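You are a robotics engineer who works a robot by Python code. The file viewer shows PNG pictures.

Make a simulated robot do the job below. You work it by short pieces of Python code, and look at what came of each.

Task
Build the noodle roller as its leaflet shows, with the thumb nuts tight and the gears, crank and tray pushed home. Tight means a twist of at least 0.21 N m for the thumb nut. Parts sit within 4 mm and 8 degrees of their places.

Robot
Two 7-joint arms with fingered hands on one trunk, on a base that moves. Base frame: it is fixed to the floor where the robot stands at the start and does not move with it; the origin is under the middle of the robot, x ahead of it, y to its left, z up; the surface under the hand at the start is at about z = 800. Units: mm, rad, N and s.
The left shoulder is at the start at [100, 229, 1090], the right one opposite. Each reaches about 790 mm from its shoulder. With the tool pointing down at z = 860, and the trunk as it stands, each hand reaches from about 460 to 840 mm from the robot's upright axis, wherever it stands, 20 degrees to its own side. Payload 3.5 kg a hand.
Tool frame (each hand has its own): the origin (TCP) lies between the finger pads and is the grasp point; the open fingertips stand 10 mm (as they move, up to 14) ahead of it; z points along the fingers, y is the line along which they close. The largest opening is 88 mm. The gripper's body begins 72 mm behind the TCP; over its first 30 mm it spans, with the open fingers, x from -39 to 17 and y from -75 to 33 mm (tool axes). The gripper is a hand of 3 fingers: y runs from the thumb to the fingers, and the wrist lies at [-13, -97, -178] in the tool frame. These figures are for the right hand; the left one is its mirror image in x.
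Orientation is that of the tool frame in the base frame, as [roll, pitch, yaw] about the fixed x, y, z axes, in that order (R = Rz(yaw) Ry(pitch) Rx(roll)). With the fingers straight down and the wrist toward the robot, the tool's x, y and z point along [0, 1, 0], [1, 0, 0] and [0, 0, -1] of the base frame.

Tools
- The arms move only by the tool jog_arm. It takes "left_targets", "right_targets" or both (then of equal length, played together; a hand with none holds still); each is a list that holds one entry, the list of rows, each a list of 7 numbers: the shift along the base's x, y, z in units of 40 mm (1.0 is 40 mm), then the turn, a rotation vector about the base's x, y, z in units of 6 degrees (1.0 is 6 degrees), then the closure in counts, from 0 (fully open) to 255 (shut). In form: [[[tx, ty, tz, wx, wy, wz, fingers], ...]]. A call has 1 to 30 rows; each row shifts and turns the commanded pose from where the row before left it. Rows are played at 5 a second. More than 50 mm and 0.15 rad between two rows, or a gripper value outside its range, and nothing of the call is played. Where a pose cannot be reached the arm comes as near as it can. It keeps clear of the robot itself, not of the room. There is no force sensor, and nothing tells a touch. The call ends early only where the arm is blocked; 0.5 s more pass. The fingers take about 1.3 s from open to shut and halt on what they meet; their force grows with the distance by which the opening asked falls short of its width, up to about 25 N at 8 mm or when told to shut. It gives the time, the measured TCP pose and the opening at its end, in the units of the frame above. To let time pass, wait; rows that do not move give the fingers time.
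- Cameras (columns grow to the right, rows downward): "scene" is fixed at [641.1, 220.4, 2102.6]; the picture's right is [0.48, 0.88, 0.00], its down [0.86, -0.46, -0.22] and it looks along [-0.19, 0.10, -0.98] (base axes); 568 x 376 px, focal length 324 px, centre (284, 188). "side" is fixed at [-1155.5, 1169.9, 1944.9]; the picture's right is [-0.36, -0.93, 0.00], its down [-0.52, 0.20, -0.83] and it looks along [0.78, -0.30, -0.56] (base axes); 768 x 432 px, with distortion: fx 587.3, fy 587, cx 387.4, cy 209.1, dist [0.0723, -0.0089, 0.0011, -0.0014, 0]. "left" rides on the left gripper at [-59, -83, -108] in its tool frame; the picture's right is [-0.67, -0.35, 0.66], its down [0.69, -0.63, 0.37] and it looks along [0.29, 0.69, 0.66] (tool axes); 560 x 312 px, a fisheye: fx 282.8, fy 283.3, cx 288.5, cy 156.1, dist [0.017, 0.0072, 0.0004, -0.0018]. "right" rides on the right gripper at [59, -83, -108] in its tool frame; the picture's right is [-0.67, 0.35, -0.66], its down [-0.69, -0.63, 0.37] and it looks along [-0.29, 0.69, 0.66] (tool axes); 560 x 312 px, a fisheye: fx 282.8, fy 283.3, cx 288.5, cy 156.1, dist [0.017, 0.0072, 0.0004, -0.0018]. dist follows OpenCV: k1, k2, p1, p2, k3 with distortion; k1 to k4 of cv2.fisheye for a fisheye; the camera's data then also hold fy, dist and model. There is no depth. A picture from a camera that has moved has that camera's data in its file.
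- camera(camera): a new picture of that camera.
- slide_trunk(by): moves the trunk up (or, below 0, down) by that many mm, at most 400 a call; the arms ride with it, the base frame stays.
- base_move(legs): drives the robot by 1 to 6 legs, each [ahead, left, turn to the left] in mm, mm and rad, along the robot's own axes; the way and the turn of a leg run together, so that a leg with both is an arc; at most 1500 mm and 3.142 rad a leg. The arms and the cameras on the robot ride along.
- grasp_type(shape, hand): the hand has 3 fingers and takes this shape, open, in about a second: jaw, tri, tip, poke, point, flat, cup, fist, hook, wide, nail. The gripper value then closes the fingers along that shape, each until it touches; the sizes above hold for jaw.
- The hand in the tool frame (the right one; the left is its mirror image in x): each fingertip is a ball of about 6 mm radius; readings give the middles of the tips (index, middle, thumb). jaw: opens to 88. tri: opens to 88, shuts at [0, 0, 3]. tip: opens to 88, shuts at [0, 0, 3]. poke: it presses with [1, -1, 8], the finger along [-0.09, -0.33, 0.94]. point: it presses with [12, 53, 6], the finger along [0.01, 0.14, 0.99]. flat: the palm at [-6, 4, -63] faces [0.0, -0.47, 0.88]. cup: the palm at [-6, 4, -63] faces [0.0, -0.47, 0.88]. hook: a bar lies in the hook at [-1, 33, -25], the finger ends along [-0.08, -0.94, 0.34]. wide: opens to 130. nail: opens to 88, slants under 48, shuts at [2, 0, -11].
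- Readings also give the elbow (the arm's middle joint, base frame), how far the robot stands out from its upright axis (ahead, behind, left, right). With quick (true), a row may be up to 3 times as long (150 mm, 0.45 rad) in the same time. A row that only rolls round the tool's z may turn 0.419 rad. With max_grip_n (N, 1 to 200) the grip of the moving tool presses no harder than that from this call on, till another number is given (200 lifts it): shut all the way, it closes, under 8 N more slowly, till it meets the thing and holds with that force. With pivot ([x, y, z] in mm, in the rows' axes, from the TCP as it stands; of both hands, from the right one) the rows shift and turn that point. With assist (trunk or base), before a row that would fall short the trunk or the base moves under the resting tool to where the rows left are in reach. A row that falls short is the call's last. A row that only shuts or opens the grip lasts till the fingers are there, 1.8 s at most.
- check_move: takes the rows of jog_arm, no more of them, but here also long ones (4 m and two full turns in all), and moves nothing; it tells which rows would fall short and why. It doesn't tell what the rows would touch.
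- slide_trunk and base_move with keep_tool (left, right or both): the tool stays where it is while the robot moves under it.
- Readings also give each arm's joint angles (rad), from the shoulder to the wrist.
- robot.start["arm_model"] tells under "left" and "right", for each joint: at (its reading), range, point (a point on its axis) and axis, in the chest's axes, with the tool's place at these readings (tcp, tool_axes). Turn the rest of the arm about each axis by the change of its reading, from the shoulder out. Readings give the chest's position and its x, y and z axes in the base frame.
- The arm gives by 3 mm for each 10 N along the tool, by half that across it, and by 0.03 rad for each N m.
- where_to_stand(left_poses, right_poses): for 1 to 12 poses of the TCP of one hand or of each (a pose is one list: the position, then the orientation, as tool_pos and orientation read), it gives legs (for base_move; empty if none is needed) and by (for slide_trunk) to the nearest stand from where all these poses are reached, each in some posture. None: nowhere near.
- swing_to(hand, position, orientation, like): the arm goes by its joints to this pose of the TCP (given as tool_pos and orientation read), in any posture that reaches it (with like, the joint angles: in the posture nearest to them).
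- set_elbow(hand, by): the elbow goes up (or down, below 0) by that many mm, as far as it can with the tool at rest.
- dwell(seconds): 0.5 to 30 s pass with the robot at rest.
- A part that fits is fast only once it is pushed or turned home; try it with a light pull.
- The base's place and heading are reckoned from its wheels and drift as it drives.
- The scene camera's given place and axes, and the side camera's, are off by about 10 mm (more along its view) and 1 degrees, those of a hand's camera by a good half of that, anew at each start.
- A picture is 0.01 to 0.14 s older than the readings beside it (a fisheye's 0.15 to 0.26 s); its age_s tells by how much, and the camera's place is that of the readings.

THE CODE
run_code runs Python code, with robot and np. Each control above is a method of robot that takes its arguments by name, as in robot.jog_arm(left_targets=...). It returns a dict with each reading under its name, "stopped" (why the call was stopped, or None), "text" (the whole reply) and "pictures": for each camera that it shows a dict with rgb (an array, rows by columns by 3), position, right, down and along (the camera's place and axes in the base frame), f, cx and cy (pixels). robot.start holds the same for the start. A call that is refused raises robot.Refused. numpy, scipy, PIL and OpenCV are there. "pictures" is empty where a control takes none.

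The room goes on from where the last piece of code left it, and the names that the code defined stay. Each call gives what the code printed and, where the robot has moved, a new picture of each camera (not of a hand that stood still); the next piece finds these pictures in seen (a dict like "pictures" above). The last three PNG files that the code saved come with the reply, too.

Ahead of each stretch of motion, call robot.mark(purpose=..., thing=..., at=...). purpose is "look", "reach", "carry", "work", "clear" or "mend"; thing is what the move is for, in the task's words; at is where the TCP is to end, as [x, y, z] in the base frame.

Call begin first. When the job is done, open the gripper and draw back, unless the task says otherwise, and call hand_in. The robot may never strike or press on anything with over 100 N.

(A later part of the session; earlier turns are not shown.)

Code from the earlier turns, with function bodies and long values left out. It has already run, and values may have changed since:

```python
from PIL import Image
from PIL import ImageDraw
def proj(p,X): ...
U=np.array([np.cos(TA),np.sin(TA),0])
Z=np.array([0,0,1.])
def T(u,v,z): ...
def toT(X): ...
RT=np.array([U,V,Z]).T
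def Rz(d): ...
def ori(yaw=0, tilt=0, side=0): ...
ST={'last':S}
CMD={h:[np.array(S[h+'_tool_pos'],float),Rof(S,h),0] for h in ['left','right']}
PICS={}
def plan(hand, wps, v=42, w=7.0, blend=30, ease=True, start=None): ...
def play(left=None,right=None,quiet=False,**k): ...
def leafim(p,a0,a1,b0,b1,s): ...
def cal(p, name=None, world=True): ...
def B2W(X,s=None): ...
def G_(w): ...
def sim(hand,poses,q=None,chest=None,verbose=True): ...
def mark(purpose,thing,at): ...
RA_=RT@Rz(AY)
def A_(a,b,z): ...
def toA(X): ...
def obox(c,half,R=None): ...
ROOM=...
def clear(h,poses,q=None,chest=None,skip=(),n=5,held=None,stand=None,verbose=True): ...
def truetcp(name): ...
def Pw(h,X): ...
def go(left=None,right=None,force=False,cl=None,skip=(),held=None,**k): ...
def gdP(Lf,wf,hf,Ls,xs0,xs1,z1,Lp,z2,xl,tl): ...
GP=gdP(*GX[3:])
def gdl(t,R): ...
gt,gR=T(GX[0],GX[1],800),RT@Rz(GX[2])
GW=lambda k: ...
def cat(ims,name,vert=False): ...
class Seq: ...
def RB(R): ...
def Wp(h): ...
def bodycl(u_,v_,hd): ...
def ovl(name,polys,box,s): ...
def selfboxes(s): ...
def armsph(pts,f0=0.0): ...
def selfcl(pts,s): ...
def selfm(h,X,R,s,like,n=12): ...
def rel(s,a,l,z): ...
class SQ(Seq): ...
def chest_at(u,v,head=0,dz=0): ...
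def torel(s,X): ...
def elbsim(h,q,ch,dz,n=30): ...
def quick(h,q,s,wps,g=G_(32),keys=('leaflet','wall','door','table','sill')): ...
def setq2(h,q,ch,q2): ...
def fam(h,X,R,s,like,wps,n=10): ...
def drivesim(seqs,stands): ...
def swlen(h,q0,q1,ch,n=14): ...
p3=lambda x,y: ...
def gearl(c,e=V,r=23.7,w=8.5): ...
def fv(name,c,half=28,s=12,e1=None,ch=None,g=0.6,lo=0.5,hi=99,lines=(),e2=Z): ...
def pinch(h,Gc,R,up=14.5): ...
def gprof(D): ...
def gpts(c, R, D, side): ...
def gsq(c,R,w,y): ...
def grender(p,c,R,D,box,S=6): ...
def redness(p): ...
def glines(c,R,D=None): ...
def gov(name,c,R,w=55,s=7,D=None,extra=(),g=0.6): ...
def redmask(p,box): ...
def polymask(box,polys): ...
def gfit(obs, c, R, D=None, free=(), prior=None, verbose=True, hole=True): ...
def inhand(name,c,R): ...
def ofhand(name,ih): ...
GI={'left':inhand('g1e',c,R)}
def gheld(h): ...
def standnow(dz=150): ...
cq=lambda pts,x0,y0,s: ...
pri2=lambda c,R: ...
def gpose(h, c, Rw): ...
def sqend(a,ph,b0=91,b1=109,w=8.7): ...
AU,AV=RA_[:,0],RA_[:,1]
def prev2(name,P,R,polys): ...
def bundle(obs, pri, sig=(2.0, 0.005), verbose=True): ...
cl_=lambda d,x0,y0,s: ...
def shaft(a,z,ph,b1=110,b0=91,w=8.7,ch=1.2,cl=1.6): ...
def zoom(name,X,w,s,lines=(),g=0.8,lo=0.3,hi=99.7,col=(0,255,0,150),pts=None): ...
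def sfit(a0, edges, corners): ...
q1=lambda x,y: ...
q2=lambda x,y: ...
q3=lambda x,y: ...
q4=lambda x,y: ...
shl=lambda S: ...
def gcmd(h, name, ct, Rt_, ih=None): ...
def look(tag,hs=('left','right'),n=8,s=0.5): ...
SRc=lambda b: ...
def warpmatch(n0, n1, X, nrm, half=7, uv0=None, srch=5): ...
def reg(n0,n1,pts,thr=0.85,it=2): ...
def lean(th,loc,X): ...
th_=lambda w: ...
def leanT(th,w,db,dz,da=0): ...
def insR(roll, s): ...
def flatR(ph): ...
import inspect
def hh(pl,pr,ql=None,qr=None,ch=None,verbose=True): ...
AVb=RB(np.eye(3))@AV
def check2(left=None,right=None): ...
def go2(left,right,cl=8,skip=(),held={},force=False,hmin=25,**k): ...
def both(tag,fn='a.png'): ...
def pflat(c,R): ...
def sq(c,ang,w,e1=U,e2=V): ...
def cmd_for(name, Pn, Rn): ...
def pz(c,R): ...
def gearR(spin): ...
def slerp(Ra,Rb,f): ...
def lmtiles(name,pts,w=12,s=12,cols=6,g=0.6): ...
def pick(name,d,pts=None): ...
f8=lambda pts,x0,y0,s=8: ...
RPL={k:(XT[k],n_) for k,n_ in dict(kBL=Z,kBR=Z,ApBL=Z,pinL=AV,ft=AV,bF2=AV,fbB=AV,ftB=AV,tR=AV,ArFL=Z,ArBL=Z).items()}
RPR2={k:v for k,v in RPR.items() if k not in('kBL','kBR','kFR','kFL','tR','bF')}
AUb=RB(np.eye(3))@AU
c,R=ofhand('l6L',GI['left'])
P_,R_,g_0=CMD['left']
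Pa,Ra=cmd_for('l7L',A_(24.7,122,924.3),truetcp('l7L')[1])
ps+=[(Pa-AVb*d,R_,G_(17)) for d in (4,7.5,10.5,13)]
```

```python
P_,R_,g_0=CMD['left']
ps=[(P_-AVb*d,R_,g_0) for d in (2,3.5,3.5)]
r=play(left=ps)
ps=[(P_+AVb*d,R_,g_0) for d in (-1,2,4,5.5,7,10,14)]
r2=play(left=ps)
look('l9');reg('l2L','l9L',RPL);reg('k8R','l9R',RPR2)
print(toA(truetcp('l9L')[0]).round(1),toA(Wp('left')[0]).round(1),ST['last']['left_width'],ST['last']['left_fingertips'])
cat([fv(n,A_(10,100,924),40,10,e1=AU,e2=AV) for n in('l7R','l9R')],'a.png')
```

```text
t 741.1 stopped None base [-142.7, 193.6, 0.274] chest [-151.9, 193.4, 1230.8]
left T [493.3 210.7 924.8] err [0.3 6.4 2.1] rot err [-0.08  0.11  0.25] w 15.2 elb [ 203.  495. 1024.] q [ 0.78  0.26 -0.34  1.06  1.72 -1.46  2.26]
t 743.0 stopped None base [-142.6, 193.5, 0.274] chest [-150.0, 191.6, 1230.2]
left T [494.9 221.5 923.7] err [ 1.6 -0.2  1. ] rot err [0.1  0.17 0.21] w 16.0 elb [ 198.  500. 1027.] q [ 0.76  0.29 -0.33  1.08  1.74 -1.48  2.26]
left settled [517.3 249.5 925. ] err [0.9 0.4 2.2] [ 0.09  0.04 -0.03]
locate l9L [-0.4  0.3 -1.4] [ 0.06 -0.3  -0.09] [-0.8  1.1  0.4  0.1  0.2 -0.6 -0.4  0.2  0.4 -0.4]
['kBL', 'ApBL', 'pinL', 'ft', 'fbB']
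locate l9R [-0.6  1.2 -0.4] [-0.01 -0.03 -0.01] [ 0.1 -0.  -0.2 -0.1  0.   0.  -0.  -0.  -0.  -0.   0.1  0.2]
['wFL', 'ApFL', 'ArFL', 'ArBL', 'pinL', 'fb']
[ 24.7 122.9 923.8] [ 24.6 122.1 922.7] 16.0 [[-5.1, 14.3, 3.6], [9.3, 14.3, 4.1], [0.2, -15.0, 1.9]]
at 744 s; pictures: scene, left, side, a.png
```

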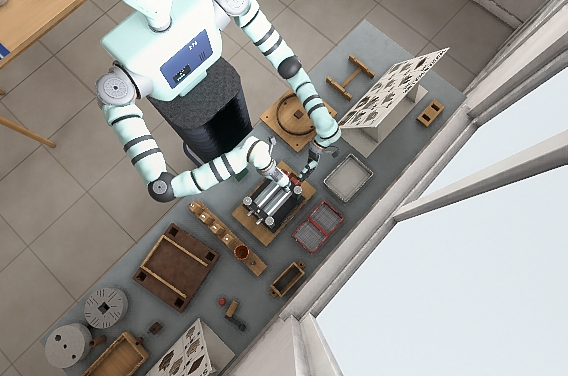

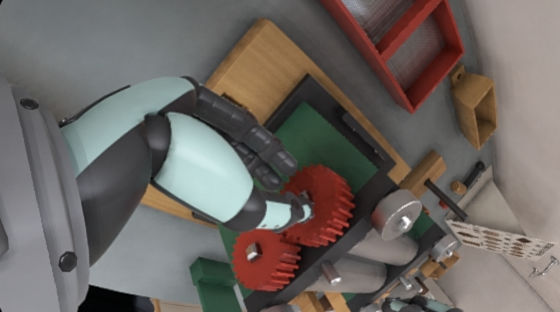

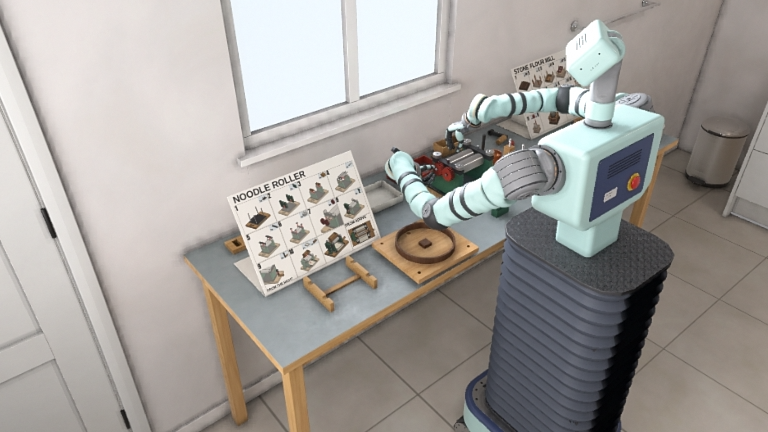

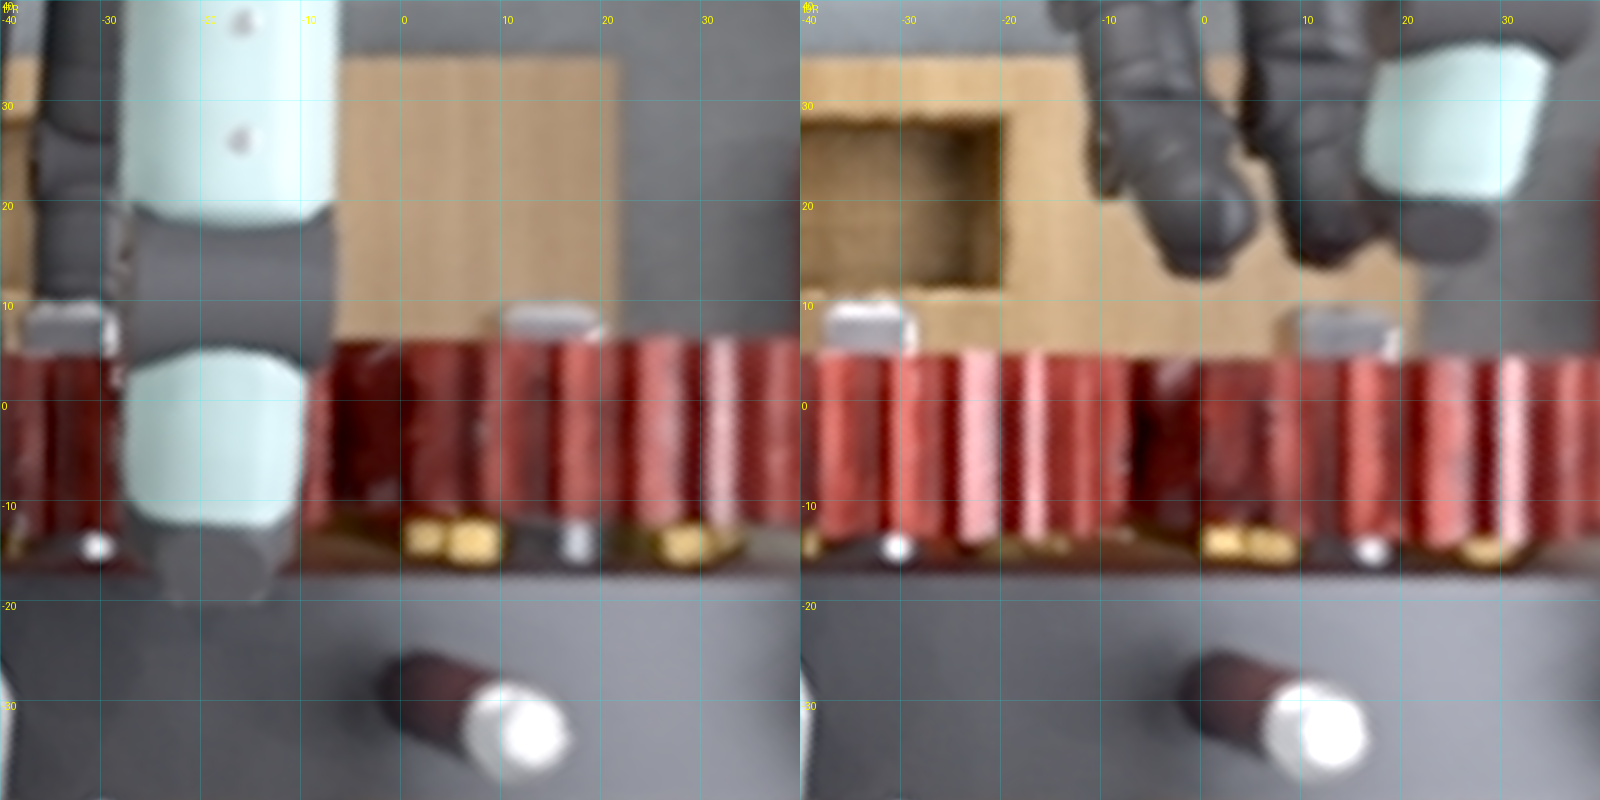

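```python
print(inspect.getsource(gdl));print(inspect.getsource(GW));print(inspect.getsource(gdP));print({k:np.round(v,1) for k,v in GP.items()},toT(gt),np.round(RT.T@gR,3))
def full(name,lines=(),s=3,g=0.6,pts=None):
    p=cal(name);a=(p['rgb']/255.)**g;im=Image.fromarray((a*255).astype(np.uint8)).resize((560*s,312*s),Image.BICUBIC);d=ImageDraw.Draw(im,'RGBA')
    for Lx in lines:
        Lx=np.array(Lx,float);dense=np.concatenate([np.linspace(Lx[i],Lx[i+1],6) for i in range(len(Lx)-1)])
        if ((dense-p['position'])@p['along']<5).any(): continue
        d.line([tuple(a) for a in (proj(p,dense)+.5)*s-.5],fill=(255,255,0,200))
    for k,v in (pts or {}).items():
        a=((proj(p,v)+.5)*s-.5)[0];d.line([a[0]-5,a[1],a[0]+5,a[1]],fill=(255,0,0));d.line([a[0],a[1]-5,a[0],a[1]+5],fill=(255,0,0));d.text((a[0]+6,a[1]+4),str(k),fill=(255,0,0))
    d.text((3,3),name,fill=(255,255,0));return im
full('k1L',gdl()).save('a.png');full('k7L',gdl()).save('b.png')
```

```text
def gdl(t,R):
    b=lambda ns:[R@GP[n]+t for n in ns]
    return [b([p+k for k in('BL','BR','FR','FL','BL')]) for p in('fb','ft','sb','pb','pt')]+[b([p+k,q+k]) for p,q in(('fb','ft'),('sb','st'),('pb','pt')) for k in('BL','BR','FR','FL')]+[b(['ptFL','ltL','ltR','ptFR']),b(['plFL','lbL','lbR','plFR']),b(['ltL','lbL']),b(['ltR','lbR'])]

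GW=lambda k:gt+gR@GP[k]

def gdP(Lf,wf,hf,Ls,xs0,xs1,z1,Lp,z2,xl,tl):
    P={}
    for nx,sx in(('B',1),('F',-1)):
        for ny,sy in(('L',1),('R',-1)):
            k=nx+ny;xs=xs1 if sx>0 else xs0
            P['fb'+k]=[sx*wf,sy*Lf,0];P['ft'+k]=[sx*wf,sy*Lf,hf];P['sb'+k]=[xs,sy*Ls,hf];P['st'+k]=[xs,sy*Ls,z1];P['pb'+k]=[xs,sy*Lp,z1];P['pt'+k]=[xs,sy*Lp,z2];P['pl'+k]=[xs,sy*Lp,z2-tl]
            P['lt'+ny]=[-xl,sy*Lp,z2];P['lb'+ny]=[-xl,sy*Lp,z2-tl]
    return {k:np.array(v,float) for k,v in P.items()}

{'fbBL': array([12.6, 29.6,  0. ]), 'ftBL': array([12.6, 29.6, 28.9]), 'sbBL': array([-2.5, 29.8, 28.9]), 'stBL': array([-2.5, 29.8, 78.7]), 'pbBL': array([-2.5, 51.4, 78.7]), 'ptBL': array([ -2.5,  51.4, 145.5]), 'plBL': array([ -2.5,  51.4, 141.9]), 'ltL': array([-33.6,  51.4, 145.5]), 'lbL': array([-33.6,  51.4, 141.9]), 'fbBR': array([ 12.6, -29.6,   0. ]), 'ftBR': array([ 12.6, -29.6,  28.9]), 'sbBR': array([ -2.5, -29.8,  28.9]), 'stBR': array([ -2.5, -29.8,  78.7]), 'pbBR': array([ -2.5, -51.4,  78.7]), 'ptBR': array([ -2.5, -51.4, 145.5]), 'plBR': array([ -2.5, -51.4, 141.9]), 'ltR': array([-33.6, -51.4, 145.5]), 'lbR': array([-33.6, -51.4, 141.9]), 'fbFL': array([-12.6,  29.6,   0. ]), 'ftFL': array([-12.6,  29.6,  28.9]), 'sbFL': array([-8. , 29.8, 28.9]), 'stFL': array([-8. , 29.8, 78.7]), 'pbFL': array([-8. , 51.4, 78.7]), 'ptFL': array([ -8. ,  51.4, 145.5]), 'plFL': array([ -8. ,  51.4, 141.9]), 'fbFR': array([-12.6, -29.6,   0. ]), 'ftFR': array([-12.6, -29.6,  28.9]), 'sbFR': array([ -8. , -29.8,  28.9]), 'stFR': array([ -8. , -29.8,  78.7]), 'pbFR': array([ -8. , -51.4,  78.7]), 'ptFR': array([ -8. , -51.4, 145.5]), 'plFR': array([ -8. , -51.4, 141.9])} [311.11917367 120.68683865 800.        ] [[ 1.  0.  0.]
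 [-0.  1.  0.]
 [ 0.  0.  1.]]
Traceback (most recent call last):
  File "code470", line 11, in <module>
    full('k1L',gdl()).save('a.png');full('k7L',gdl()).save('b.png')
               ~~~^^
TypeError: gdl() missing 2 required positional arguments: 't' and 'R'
at 744 s; pictures: none, as the robot has not moved
```

```python
full('k1L',gdl(gt,gR)).save('a.png');full('k8L',gdl(gt,gR)).save('b.png')
```

```text
at 744 s; pictures: a.png, b.png
```

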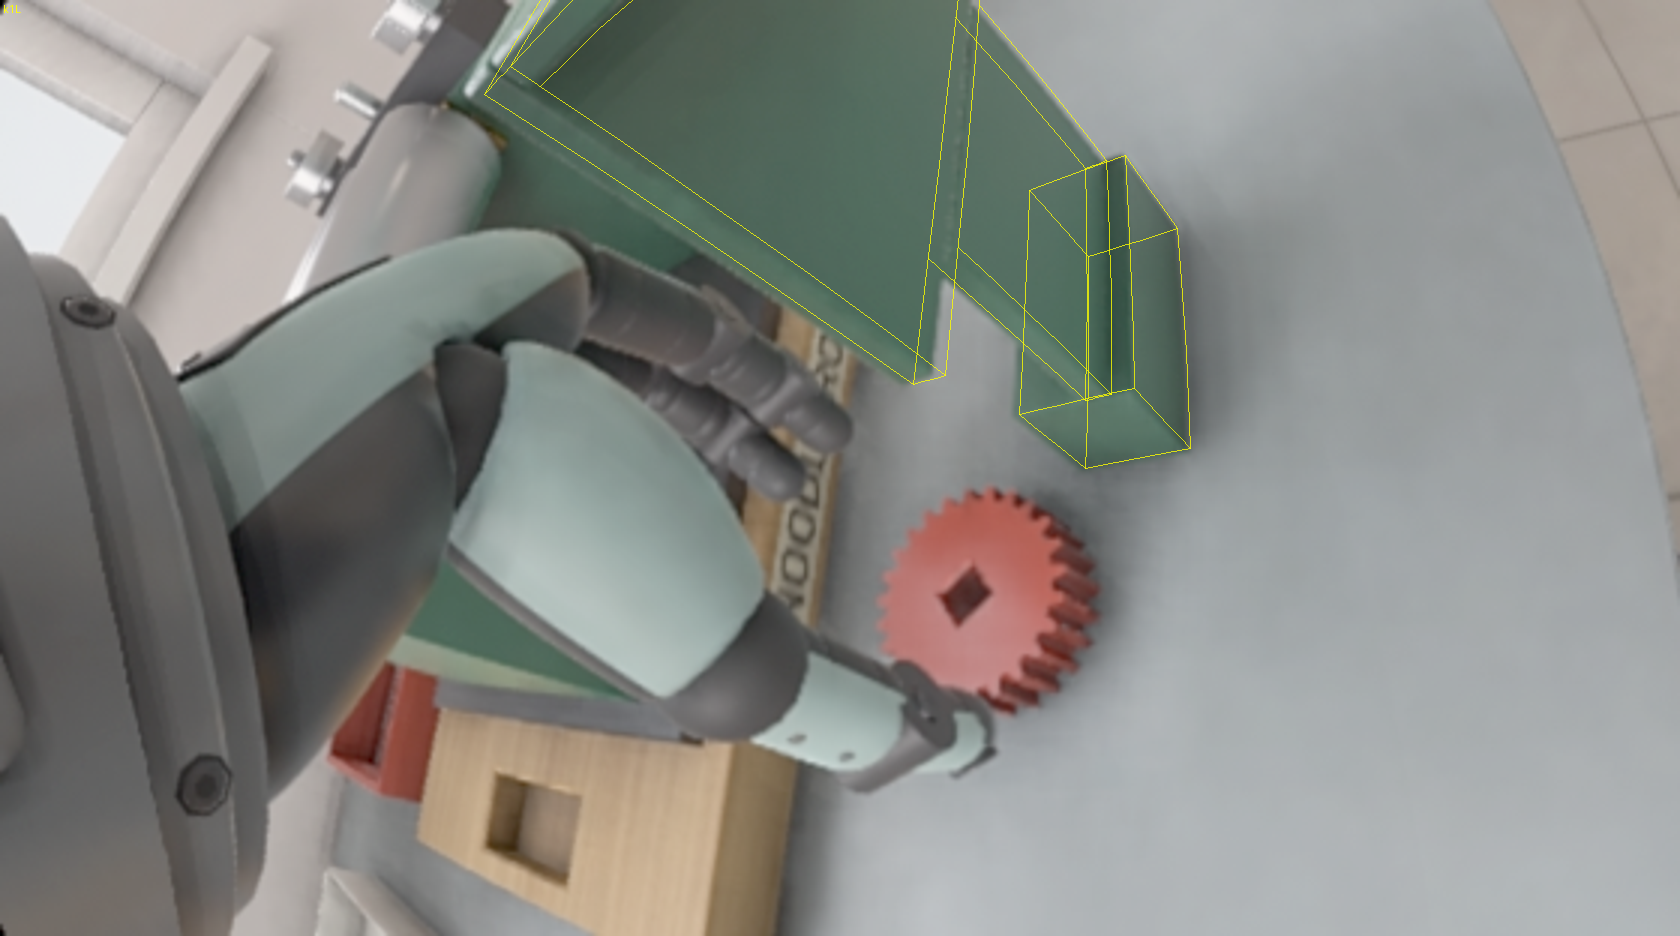

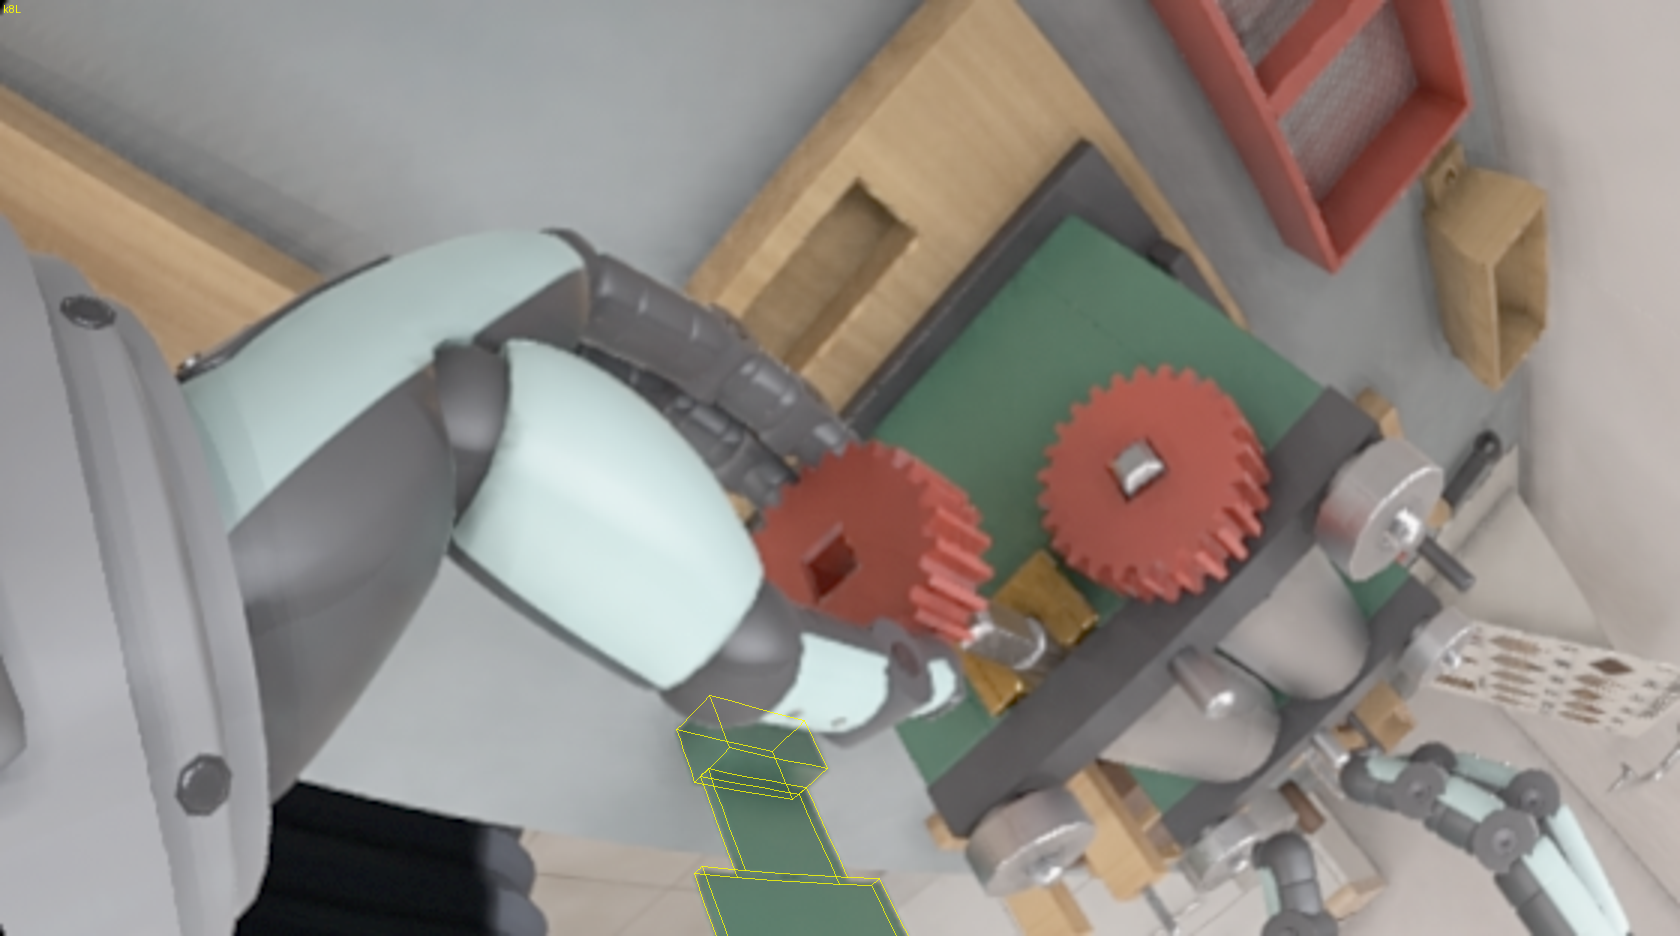

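```python
print({k:(toT(ROOM[k][0]).round(0),np.round(ROOM[k][2],0)) for k in('guard','guardf','gearR','gstand') if k in ROOM} if isinstance(ROOM['guard'],(tuple,list)) else ROOM['guard'])
```

```text
{'guard': (array([293., 120., 912.]), array([[ 1., -0.,  0.],
       [ 0.,  1.,  0.],
       [ 0.,  0.,  1.]])), 'guardf': (array([311., 120., 840.]), array([[ 1., -0.,  0.],
       [ 0.,  1.,  0.],
       [ 0.,  0.,  1.]])), 'gearR': (array([515., 223., 924.]), array([[ 1., -0.,  0.],
       [ 0.,  1.,  0.],
       [ 0.,  0.,  1.]])), 'gstand': (array([722., 865., 808.]), array([[ 1., -0.,  0.],
       [ 0.,  1.,  0.],
       [ 0.,  0.,  1.]]))}
at 744 s; pictures: none, as the robot has not moved
```

```python
def gboxes(t,R):
    bx=lambda x0,x1,y,z0,z1:(t+R@np.array([(x0+x1)/2,0,(z0+z1)/2]),np.array([(x1-x0)/2,y,(z1-z0)/2]),R)
    return {'guardf':bx(-12.6,12.6,29.6,0,28.9),'guards':bx(-8,-2.5,29.8,28.9,78.7),'guard':bx(-8,-2.5,51.4,78.7,145.5),'guardl':bx(-33.6,-2.5,51.4,141.9,145.5)}
ROOM.update(gboxes(gt,gR));ROOM['gearR']=obox(A_(0,97,924),[47,9,24]);ROOM['tips']=obox(A_(0,107,924),[29,5,6])
gpts_=np.vstack([np.linspace(L[i],L[i+1],4) for L in map(np.array,gdl(np.zeros(3),np.eye(3))) for i in range(len(L)-1)])
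PK=A_(-0.7,127.05,812);PKR=RA_@Rz(90)
P_,R_,g_0=CMD['left'];Rw0=Wp('left')[1];rp=[tuple(CMD['right'])]
for sd_ in(-14,-20):
    Rg=ori(-90,0,sd_);Pg=gt+gR@np.array([0.5,0,23])-Rg@np.array([1.5,-0.5,3]);zg=Rg[:,2]
    hov=Pg-zg*45+U*8
    ps=plan('left',[(P_+AVb*28,None,None),(Pw('left',T(440,290,950)),RB(slerp(Rw0,Rg,0.45)),G_(50)),(Pw('left',T(368,205,925)),RB(slerp(Rw0,Rg,0.9)),G_(78)),(Pw('left',hov+U*8+Z*20),RB(Rg),G_(78)),(Pw('left',hov),RB(Rg),G_(78))],v=38,blend=25)
    pd=plan('left',[(Pw('left',Pg),None,None)],start=ps[-1],v=15)
    print(sd_);ok,q=sim('left',ps+pd);clear('left',ps[2:],n=6);ok,q0=sim('left',ps,verbose=False);clear('left',pd,q=q0,n=6);hh(ps+pd,rp)
    ih=(Rg.T@(gt-Pg),Rg.T@gR);hp=gpts_@ih[1].T+ih[0]
    Rp=PKR@ih[1].T;Pp=PK-Rp@ih[0];g_=G_(55)
    pc=plan('left',[(Pw('left',Pg+Z*30),None,None),(Pw('left',T(325,215,880)),RB(slerp(Rg,Rp,0.2)),None),(Pw('left',T(420,290,885)),RB(slerp(Rg,Rp,0.8)),None),(Pw('left',Pp+Z*40+AV*15),RB(Rp),None),(Pw('left',Pp+Z*20),RB(Rp),None),(Pw('left',Pp),RB(Rp),None)],start=[pd[-1][0],pd[-1][1],g_],v=34,blend=25)
    sim('left',pc,q=q);clear('left',pc,q=q,held=hp,skip=('guard','guardf','guards','guardl','table','wood'),n=6);hh(pc,rp,ql=q)
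```

```text
-14
left ok rows 32 min margin 0.29 j2 row 31 err 0.1 camgap 76 max dq 0.12 elbow zmin 980 end elb [148. 407. 980.] q [ 0.58 -0.12 -0.52  1.26  1.33 -1.73 -0.22]
  clear: [('capL', (-14, 'fing', 17)), ('gearR', (-14, 'fing', 15)), ('nutFL', (-13, 'fing', 17)), ('rod-5474', (-8, 'fing', 16)), ('frameL', (-7, 'fing', 16)), ('tips', (-1, 'fing', 14))]
  clear: [('guard', (0, 'knuck', 4)), ('guards', (3, 'knuck', 4)), ('guardl', (5, 'palm', 4)), ('guardf', (8, 'fing', 4)), ('table', (15, 'fing', 4)), ('nutFL', (17, 'wrist', 1))]
  hands (-15, 'wrist', 'cam', 24)
left NOT OK rows 17 min margin 0.29 j2 row 0 err 0.0 camgap 79 max dq 0.13 elbow zmin 946 end elb [136. 430. 967.] q [ 0.5  -0.07 -0.26  1.4   0.34 -1.34  0.93]
  clear: [('nutFL', (6, 'cam', 16)), ('gearR', (6, 'held', 16)), ('nutBL', (7, 'held', 16)), ('capL', (14, 'held', 16)), ('tips', (16, 'held', 15)), ('rod-5474', (17, 'held', 16))]
  hands (32, 'wrist', 'cam', 1)
-20
left ok rows 31 min margin 0.26 j2 row 30 err 0.1 camgap 74 max dq 0.13 elbow zmin 988 end elb [158. 397. 988.] q [ 0.63 -0.14 -0.46  1.15  1.41 -1.79 -0.21]
  clear: [('capL', (-16, 'fing', 16)), ('nutFL', (-16, 'fing', 17)), ('gearR', (-13, 'fing', 14)), ('rod-5474', (-10, 'fing', 16)), ('frameL', (-8, 'fing', 16)), ('tips', (-4, 'fing', 13))]
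  clear: [('nutFL', (-1, 'wrist', 0)), ('guard', (6, 'fing', 4)), ('rod-5474', (6, 'wrist', 0)), ('guards', (7, 'fing', 4)), ('capL', (8, 'wrist', 1)), ('guardf', (8, 'fing', 4))]
  hands (-2, 'wrist', 'cam', 23)
left NOT OK rows 17 min margin 0.27 j2 row 0 err 0.0 camgap 76 max dq 0.14 elbow zmin 945 end elb [128. 431. 963.] q [ 0.47 -0.08 -0.2   1.41  0.41 -1.28  0.86]
  clear: [('gearR', (6, 'held', 16)), ('nutBL', (7, 'held', 16)), ('nutFL', (7, 'held', 16)), ('capL', (14, 'held', 16)), ('tips', (16, 'held', 15)), ('rod-5474', (17, 'held', 16))]
  hands (32, 'wrist', 'cam', 1)
at 744 s; pictures: none, as the robot has not moved
```

```python
Xc=T(690,-290,812);o=[]
for n in PICS:
    try: p=cal(n)
    except Exception: continue
    if p.get('cam') not in('left','right'): continue
    d=Xc-p['position'];D=np.linalg.norm(d)
    if d@p['along']<0.3*D: continue
    uv=proj(p,Xc)[0]
    if 20<uv[0]<540 and 15<uv[1]<297: o.append((round(D),n,uv.round(0),toT(p['position']).round(0)))
o.sort(key=lambda a:a[0])
for a in o[:30]: print(a)
ims=[]
for a in o[:18]:
    w=int(np.clip(283*85/a[0],20,100));ims.append(zoom(a[1],Xc,w,max(1,int(round(140/w*1.0))),g=0.6).resize((280,280)))
W=Image.new('RGB',(280*6,280*3))
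for i,im in enumerate(ims): W.paste(im,((i%6)*280,(i//6)*280))
W.save('a.png')
```

```text
(236, 'b4g', array([373., 268.]), array([ 530., -439.,  902.]))
(237, 'b4b', array([372., 268.]), array([ 530., -439.,  902.]))
(237, 'b4d', array([342., 101.]), array([ 487., -352.,  916.]))
(250, 'b4e', array([385., 170.]), array([ 518., -142.,  917.]))
(269, 'b4c', array([296., 131.]), array([ 483., -354.,  971.]))
(275, 'b4a', array([313., 275.]), array([ 502., -423.,  963.]))
(523, 'n1p', array([325.,  99.]), array([ 549.,  147., 1063.]))
(523, 'n1s1b', array([388., 257.]), array([ 476.,  117., 1062.]))
(524, 'b2a', array([268., 244.]), array([ 488.,  -62., 1238.]))
(524, 'n1s1', array([388., 258.]), array([ 477.,  119., 1062.]))
(524, 'n1s2', array([388., 257.]), array([ 477.,  119., 1061.]))
(527, 'n1q0', array([384., 241.]), array([ 483.,  124., 1063.]))
(527, 't0R', array([380., 200.]), array([ 291., -153., 1127.]))
(531, 'n1l', array([329., 113.]), array([ 544.,  148., 1074.]))
(531, 'n1q1', array([352., 143.]), array([ 528.,  149., 1063.]))
(532, 'n1r', array([351., 142.]), array([ 528.,  150., 1064.]))
(545, 'n1b', array([468., 199.]), array([265.,  36., 914.]))
(546, 'f2l', array([214., 148.]), array([419., 150., 987.]))
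(546, 'n1e', array([467., 198.]), array([262.,  33., 915.]))
(546, 'n1f', array([467., 198.]), array([262.,  33., 915.]))
(549, 'n1d', array([466., 200.]), array([262.,  37., 918.]))
(550, 'n1c', array([456., 204.]), array([265.,  36., 938.]))
(552, 'n1g', array([455., 202.]), array([261.,  33., 940.]))
(553, 'n1a', array([444., 206.]), array([266.,  32., 961.]))
(556, 'n2h', array([279.,  30.]), array([ 455.,  145., 1068.]))
(560, 'c2g', array([210., 154.]), array([ 440.,  145., 1061.]))
(564, 'c2f', array([201., 153.]), array([ 451.,  148., 1076.]))
(565, 'fr9', array([405., 284.]), array([ 351.,   87., 1062.]))
(566, 'fr8', array([406., 287.]), array([ 354.,   91., 1063.]))
(569, 'fr3', array([332.,  85.]), array([ 424.,  146., 1063.]))
at 744 s; pictures: a.png
```

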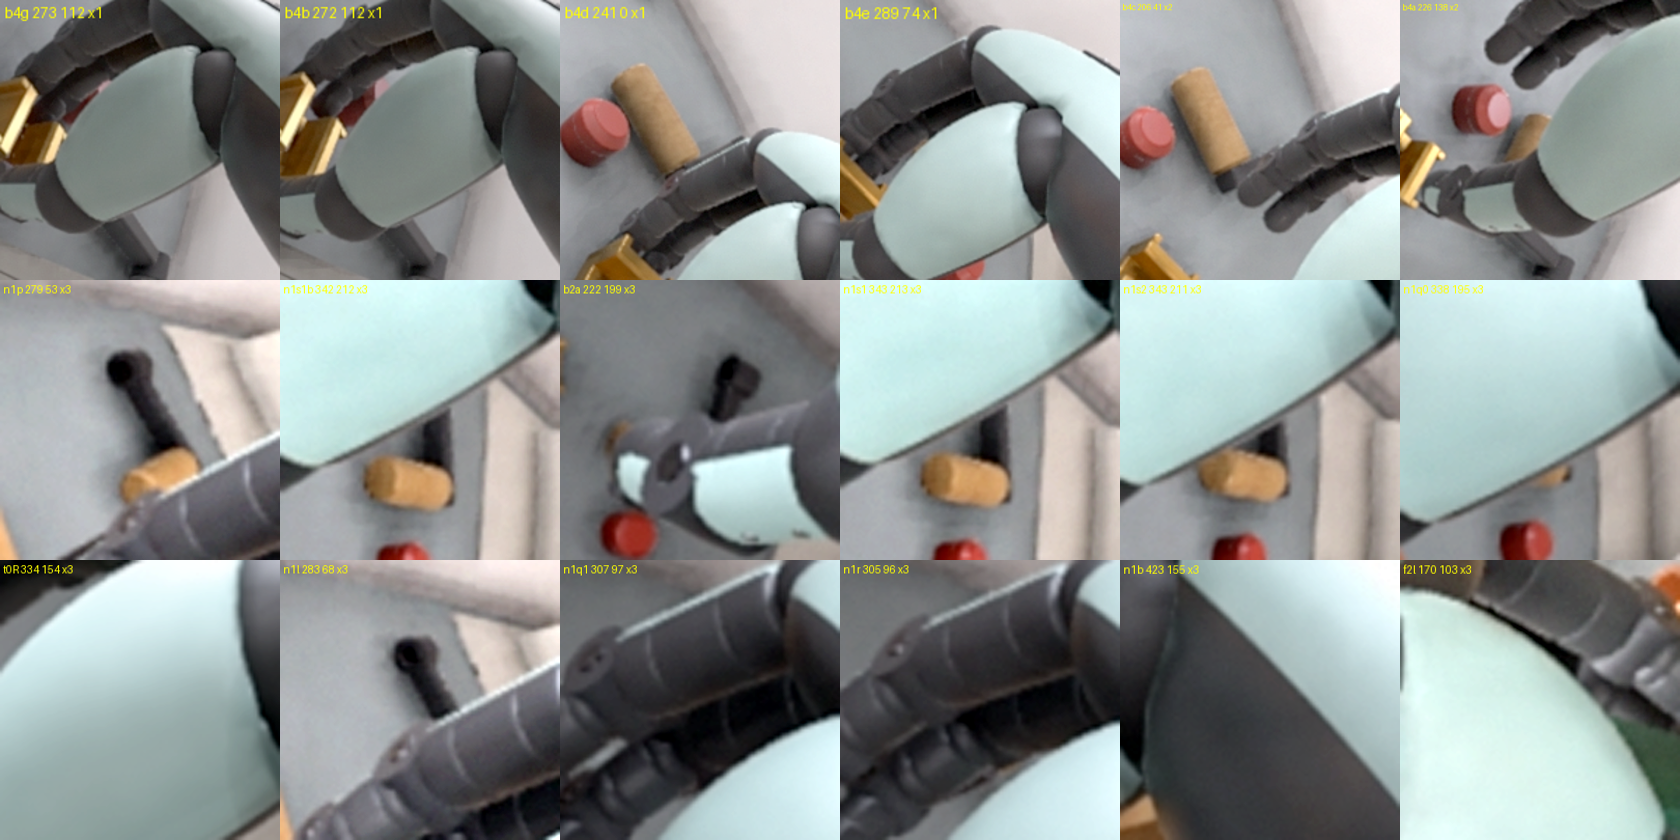

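```python
ims=[zoom(n,Xc,36,7,g=0.5) for n in('n1p','n2h','l9R')];cat(ims,'a.png')
ims=[zoom(n,Xc+T(20,0,0)-T(0,0,0),70,4,g=0.5) for n in('b4g','b4a','b4c')];cat(ims,'b.png')
```

```text
at 744 s; pictures: a.png, b.png
```

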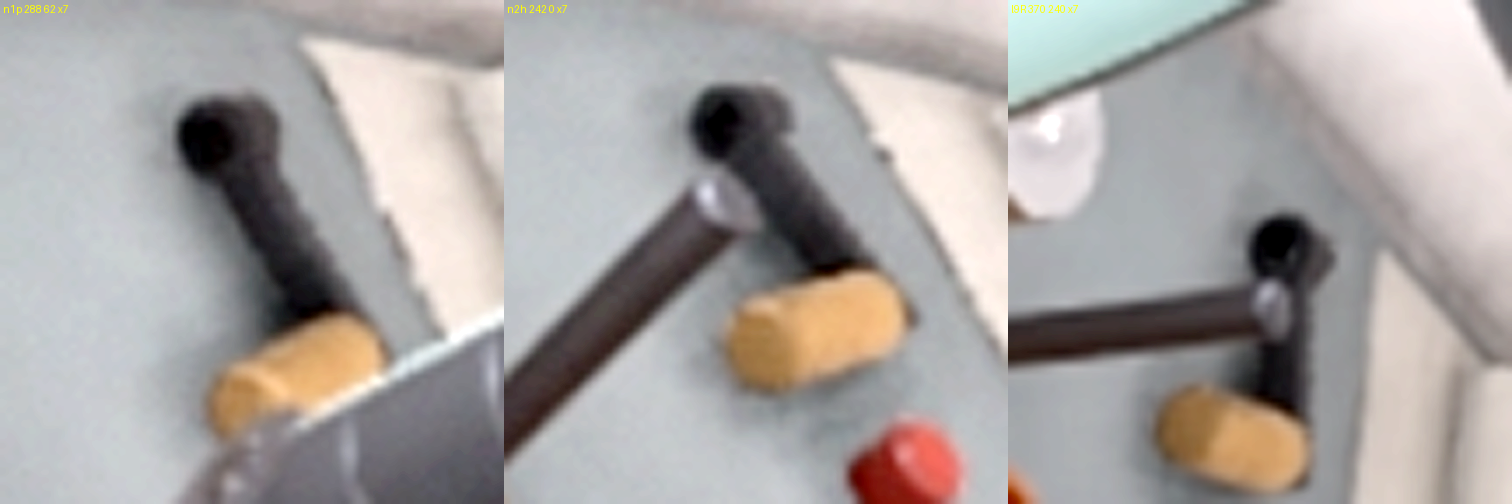

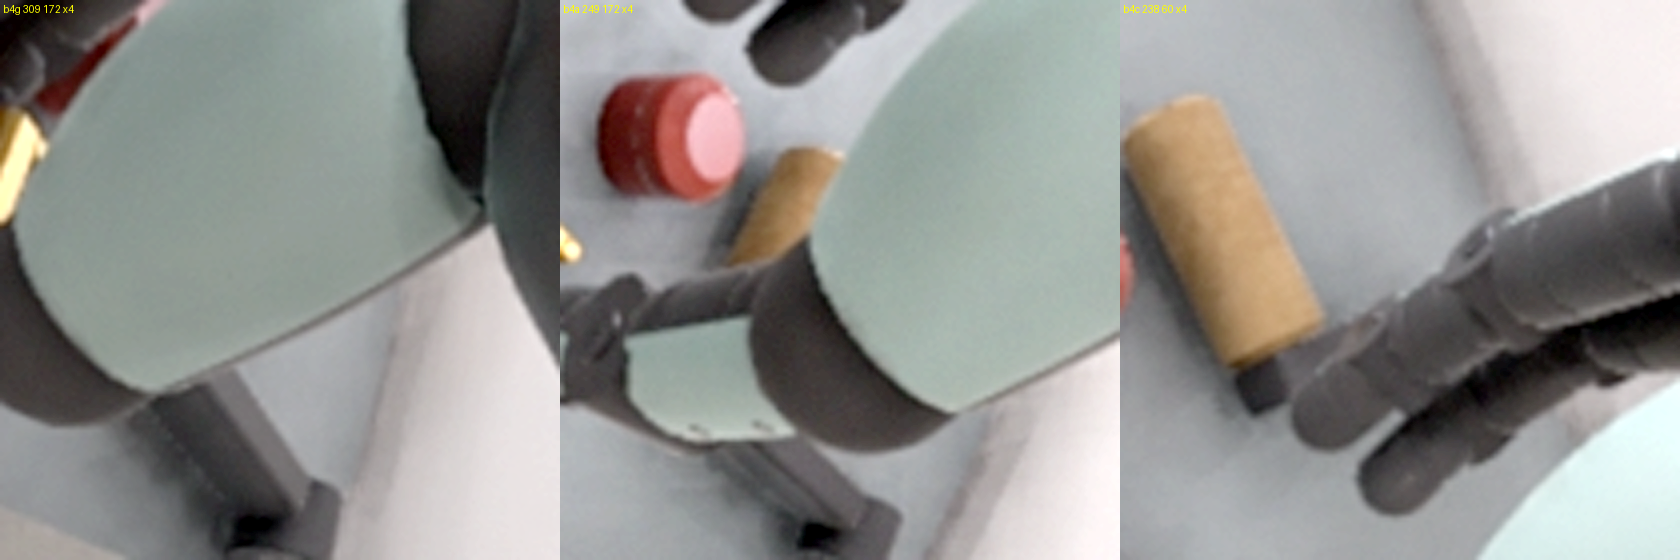

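```python
def L_(p,a0,a1,b0,b1,s):
    im=leafim(p,a0,a1,b0,b1,s);return im if isinstance(im,Image.Image) else Image.fromarray(im)
L_(PICS['leafB'],0,1,0,0.62,4).save('a.png')
L_(cal('t0L'),0.45,1,0,0.62,5).save('b.png')
L_(cal('s4L'),0,1,0,0.62,4).save('c.png')
```

```text
at 744 s; pictures: a.png, b.png, c.png
```

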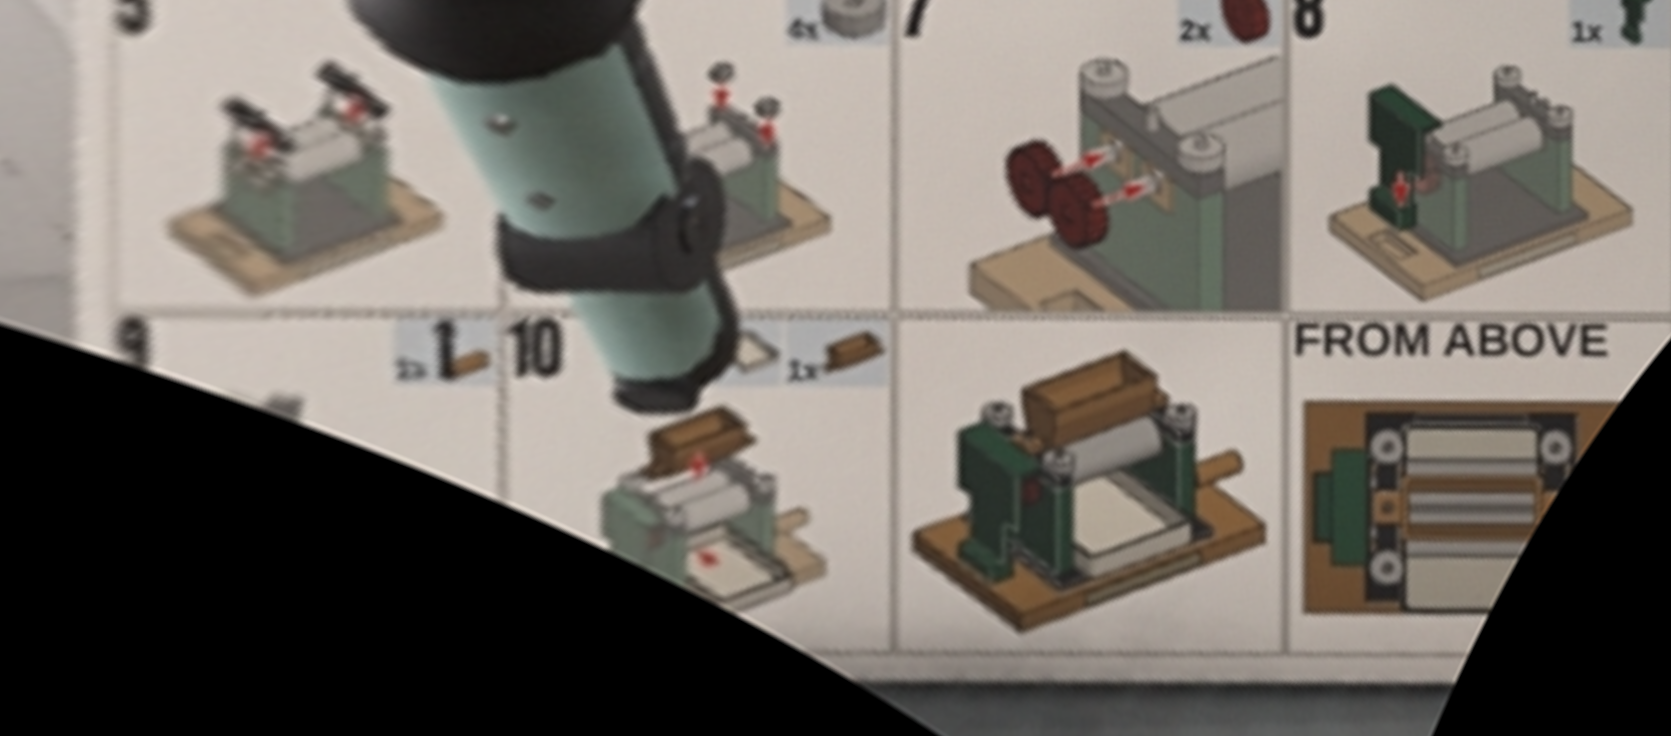

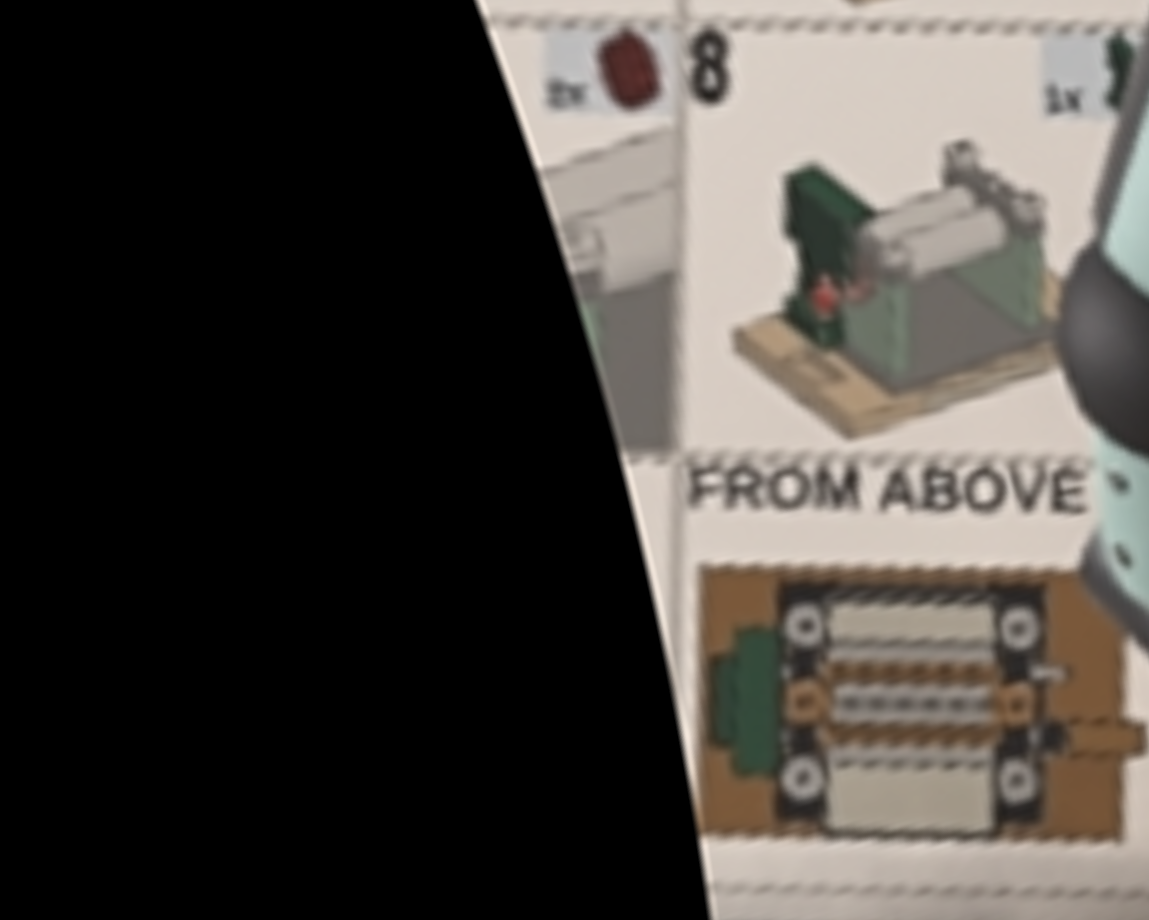

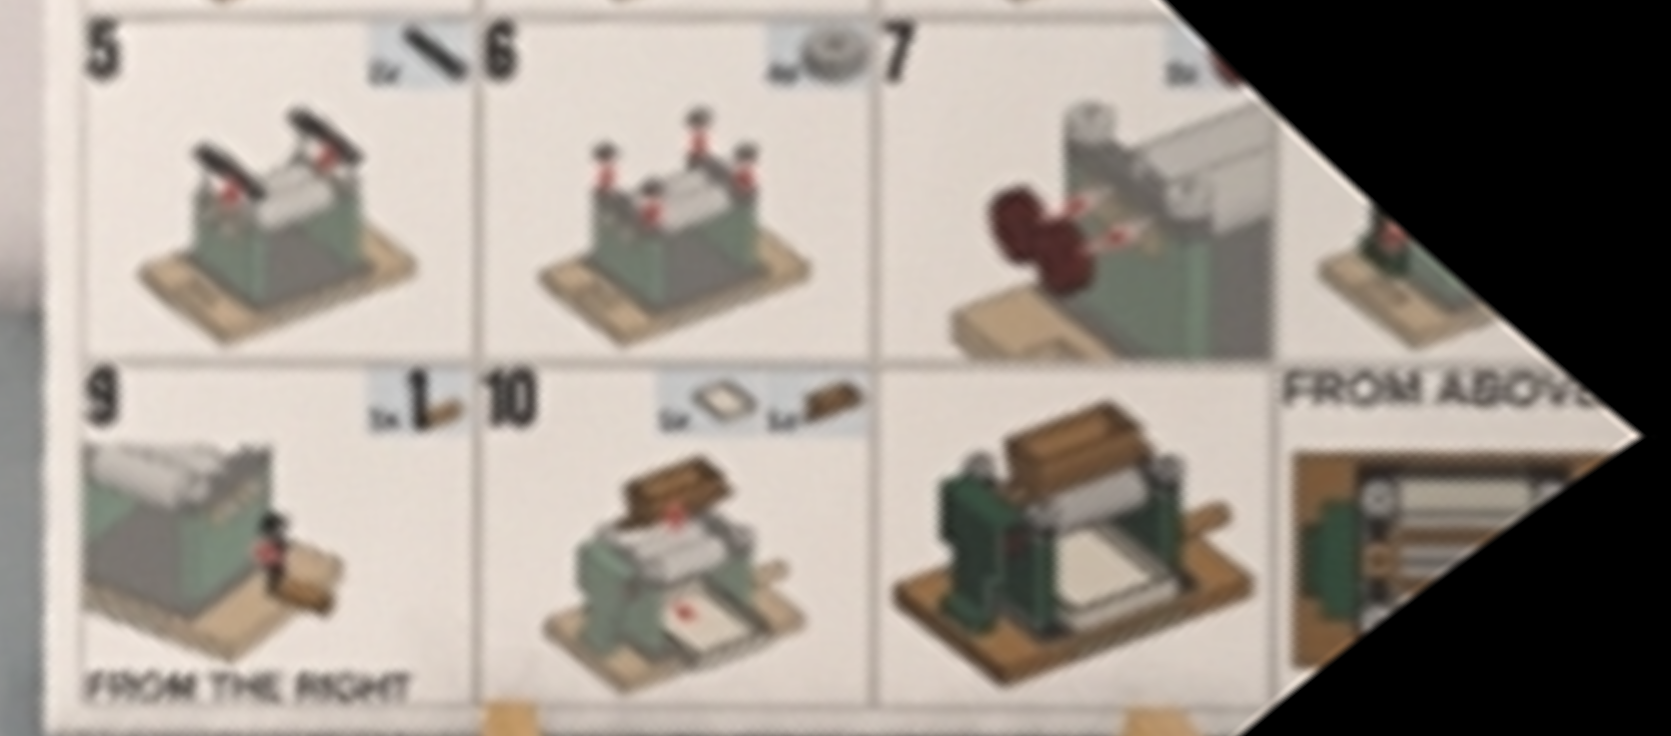

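```python
print({k:(toT(ROOM[k][0]).round(0),np.round(ROOM[k][1],0)) for k in('rack','posts','rackpin','postpins','bowl','crank','redcap','hopper','sieve','tray','leaf2','leaf2foot','mill','millbase','gusR','ring')})
P_,R_,g_0=CMD['left'];Rw0=Wp('left')[1]
sd_=-19;Rg=ori(-90,0,sd_);Pg=gt+gR@np.array([0.8,0,23])-Rg@np.array([1.5,-0.5,3]);print(toT(Pg).round(1))
R3=ori(-90,0,-10)
wl=[(P_+AVb*28-AUb*8,None,None),(Pw('left',T(430,305,945)),RB(slerp(Rw0,R3,0.4)),G_(50)),(Pw('left',T(345,245,935)),RB(slerp(Rw0,R3,0.85)),G_(78)),(Pw('left',T(333,126,900)),RB(R3),G_(78)),(Pw('left',T(324,120.7,853)),RB(ori(-90,0,-15)),G_(78))]
pl=plan('left',wl,v=38,blend=25)
pd=plan('left',[(Pw('left',Pg+U*4+Z*8),RB(Rg),None),(Pw('left',Pg),None,None)],start=pl[-1],v=15,blend=8)
pr=plan('right',[(Pw('right',T(485,60,1012)),RB(ori(-15,0,0)),None),(Pw('right',T(490,-50,1020)),RB(ori(-40,5,0)),None)],v=36)
ok,q=sim('left',pl+pd);clear('left',pl[2:],n=6);ok,q0=sim('left',pl,verbose=False);clear('left',pd,q=q0,n=6);sim('right',pr);clear('right',pr);hh(pl+pd,pr);print(check2(pl,pr))
```

```text
{'rack': (array([ 446., -100.,  809.]), array([202.,  28.,   9.])), 'posts': (array([384., -98., 864.]), array([104.,  16.,  64.])), 'rackpin': (array([599., -98., 857.]), array([ 5.,  5., 57.])), 'postpins': (array([384., -97., 876.]), array([93.,  5., 76.])), 'bowl': (array([541., -99., 830.]), array([31., 31., 30.])), 'crank': (array([ 688., -279.,  812.]), array([54., 36., 12.])), 'redcap': (array([ 609., -286.,  809.]), array([14., 14.,  9.])), 'hopper': (array([735., -55., 825.]), array([35., 90., 25.])), 'sieve': (array([688., 172., 818.]), array([58., 98., 18.])), 'tray': (array([649., 408., 812.]), array([65., 92., 12.])), 'leaf2': (array([ 659., -597.,  935.]), array([  3., 210., 153.])), 'leaf2foot':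 (array([ 680., -596.,  803.]), array([ 98., 210.,   3.])), 'mill': (array([312., 469., 816.]), array([113., 120.,  16.])), 'millbase': (array([ 385., -312.,  825.]), array([140., 148.,  25.])), 'gusR': (array([581., 607., 896.]), array([ 27.,   4., 108.])), 'ring': (array([312., 469., 843.]), array([95., 95., 14.]))}
[311.5 120.2 826.3]
left ok rows 31 min margin 0.27 j2 row 30 err 0.0 camgap 76 max dq 0.13 elbow zmin 987 end elb [157. 400. 987.] q [ 0.62 -0.13 -0.47  1.17  1.4  -1.77 -0.21]
  clear: [('guard', (8, 'fing', 24)), ('guards', (10, 'fing', 25)), ('nutFL', (12, 'fing', 17)), ('gearR', (14, 'fing', 14)), ('guardl', (16, 'thumb', 24)), ('capL', (17, 'fing', 17))]
  clear: [('guard', (6, 'fing', 2)), ('guards', (6, 'fing', 2)), ('guardf', (8, 'fing', 2)), ('nutFL', (9, 'wrist', 2)), ('capL', (14, 'wrist', 1)), ('table', (15, 'fing', 2))]
right ok rows 8 min margin 0.67 j4 row 4 err 0.0 camgap 100 max dq 0.10 elbow zmin 1174 end elb [ 213. -207. 1206.] q [ 1.18  1.05 -1.12  1.83  1.37 -1.97  2.32]
  clear: [('pinL', (44, 'fing', 0)), ('pinR', (44, 'fing', 3)), ('rod-54-74', (46, 'thumb', 3)), ('nutFL', (46, 'thumb', 0)), ('rollF2', (47, 'thumb', 0))]
  hands (107, 'thumb', 'fing', 0)
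every row is in reach
left fingertips at the last pose, as now bent (base frame): [[247.0, 177.0, 852.0], [260.0, 181.0, 847.0], [244.0, 206.0, 851.0]]
right fingertips at the last pose, as now bent (base frame): [[469.0, 73.0, 1020.0], [464.0, 61.0, 1020.0], [444.0, 79.0, 1019.0]]
at 744 s; pictures: scene, side
```

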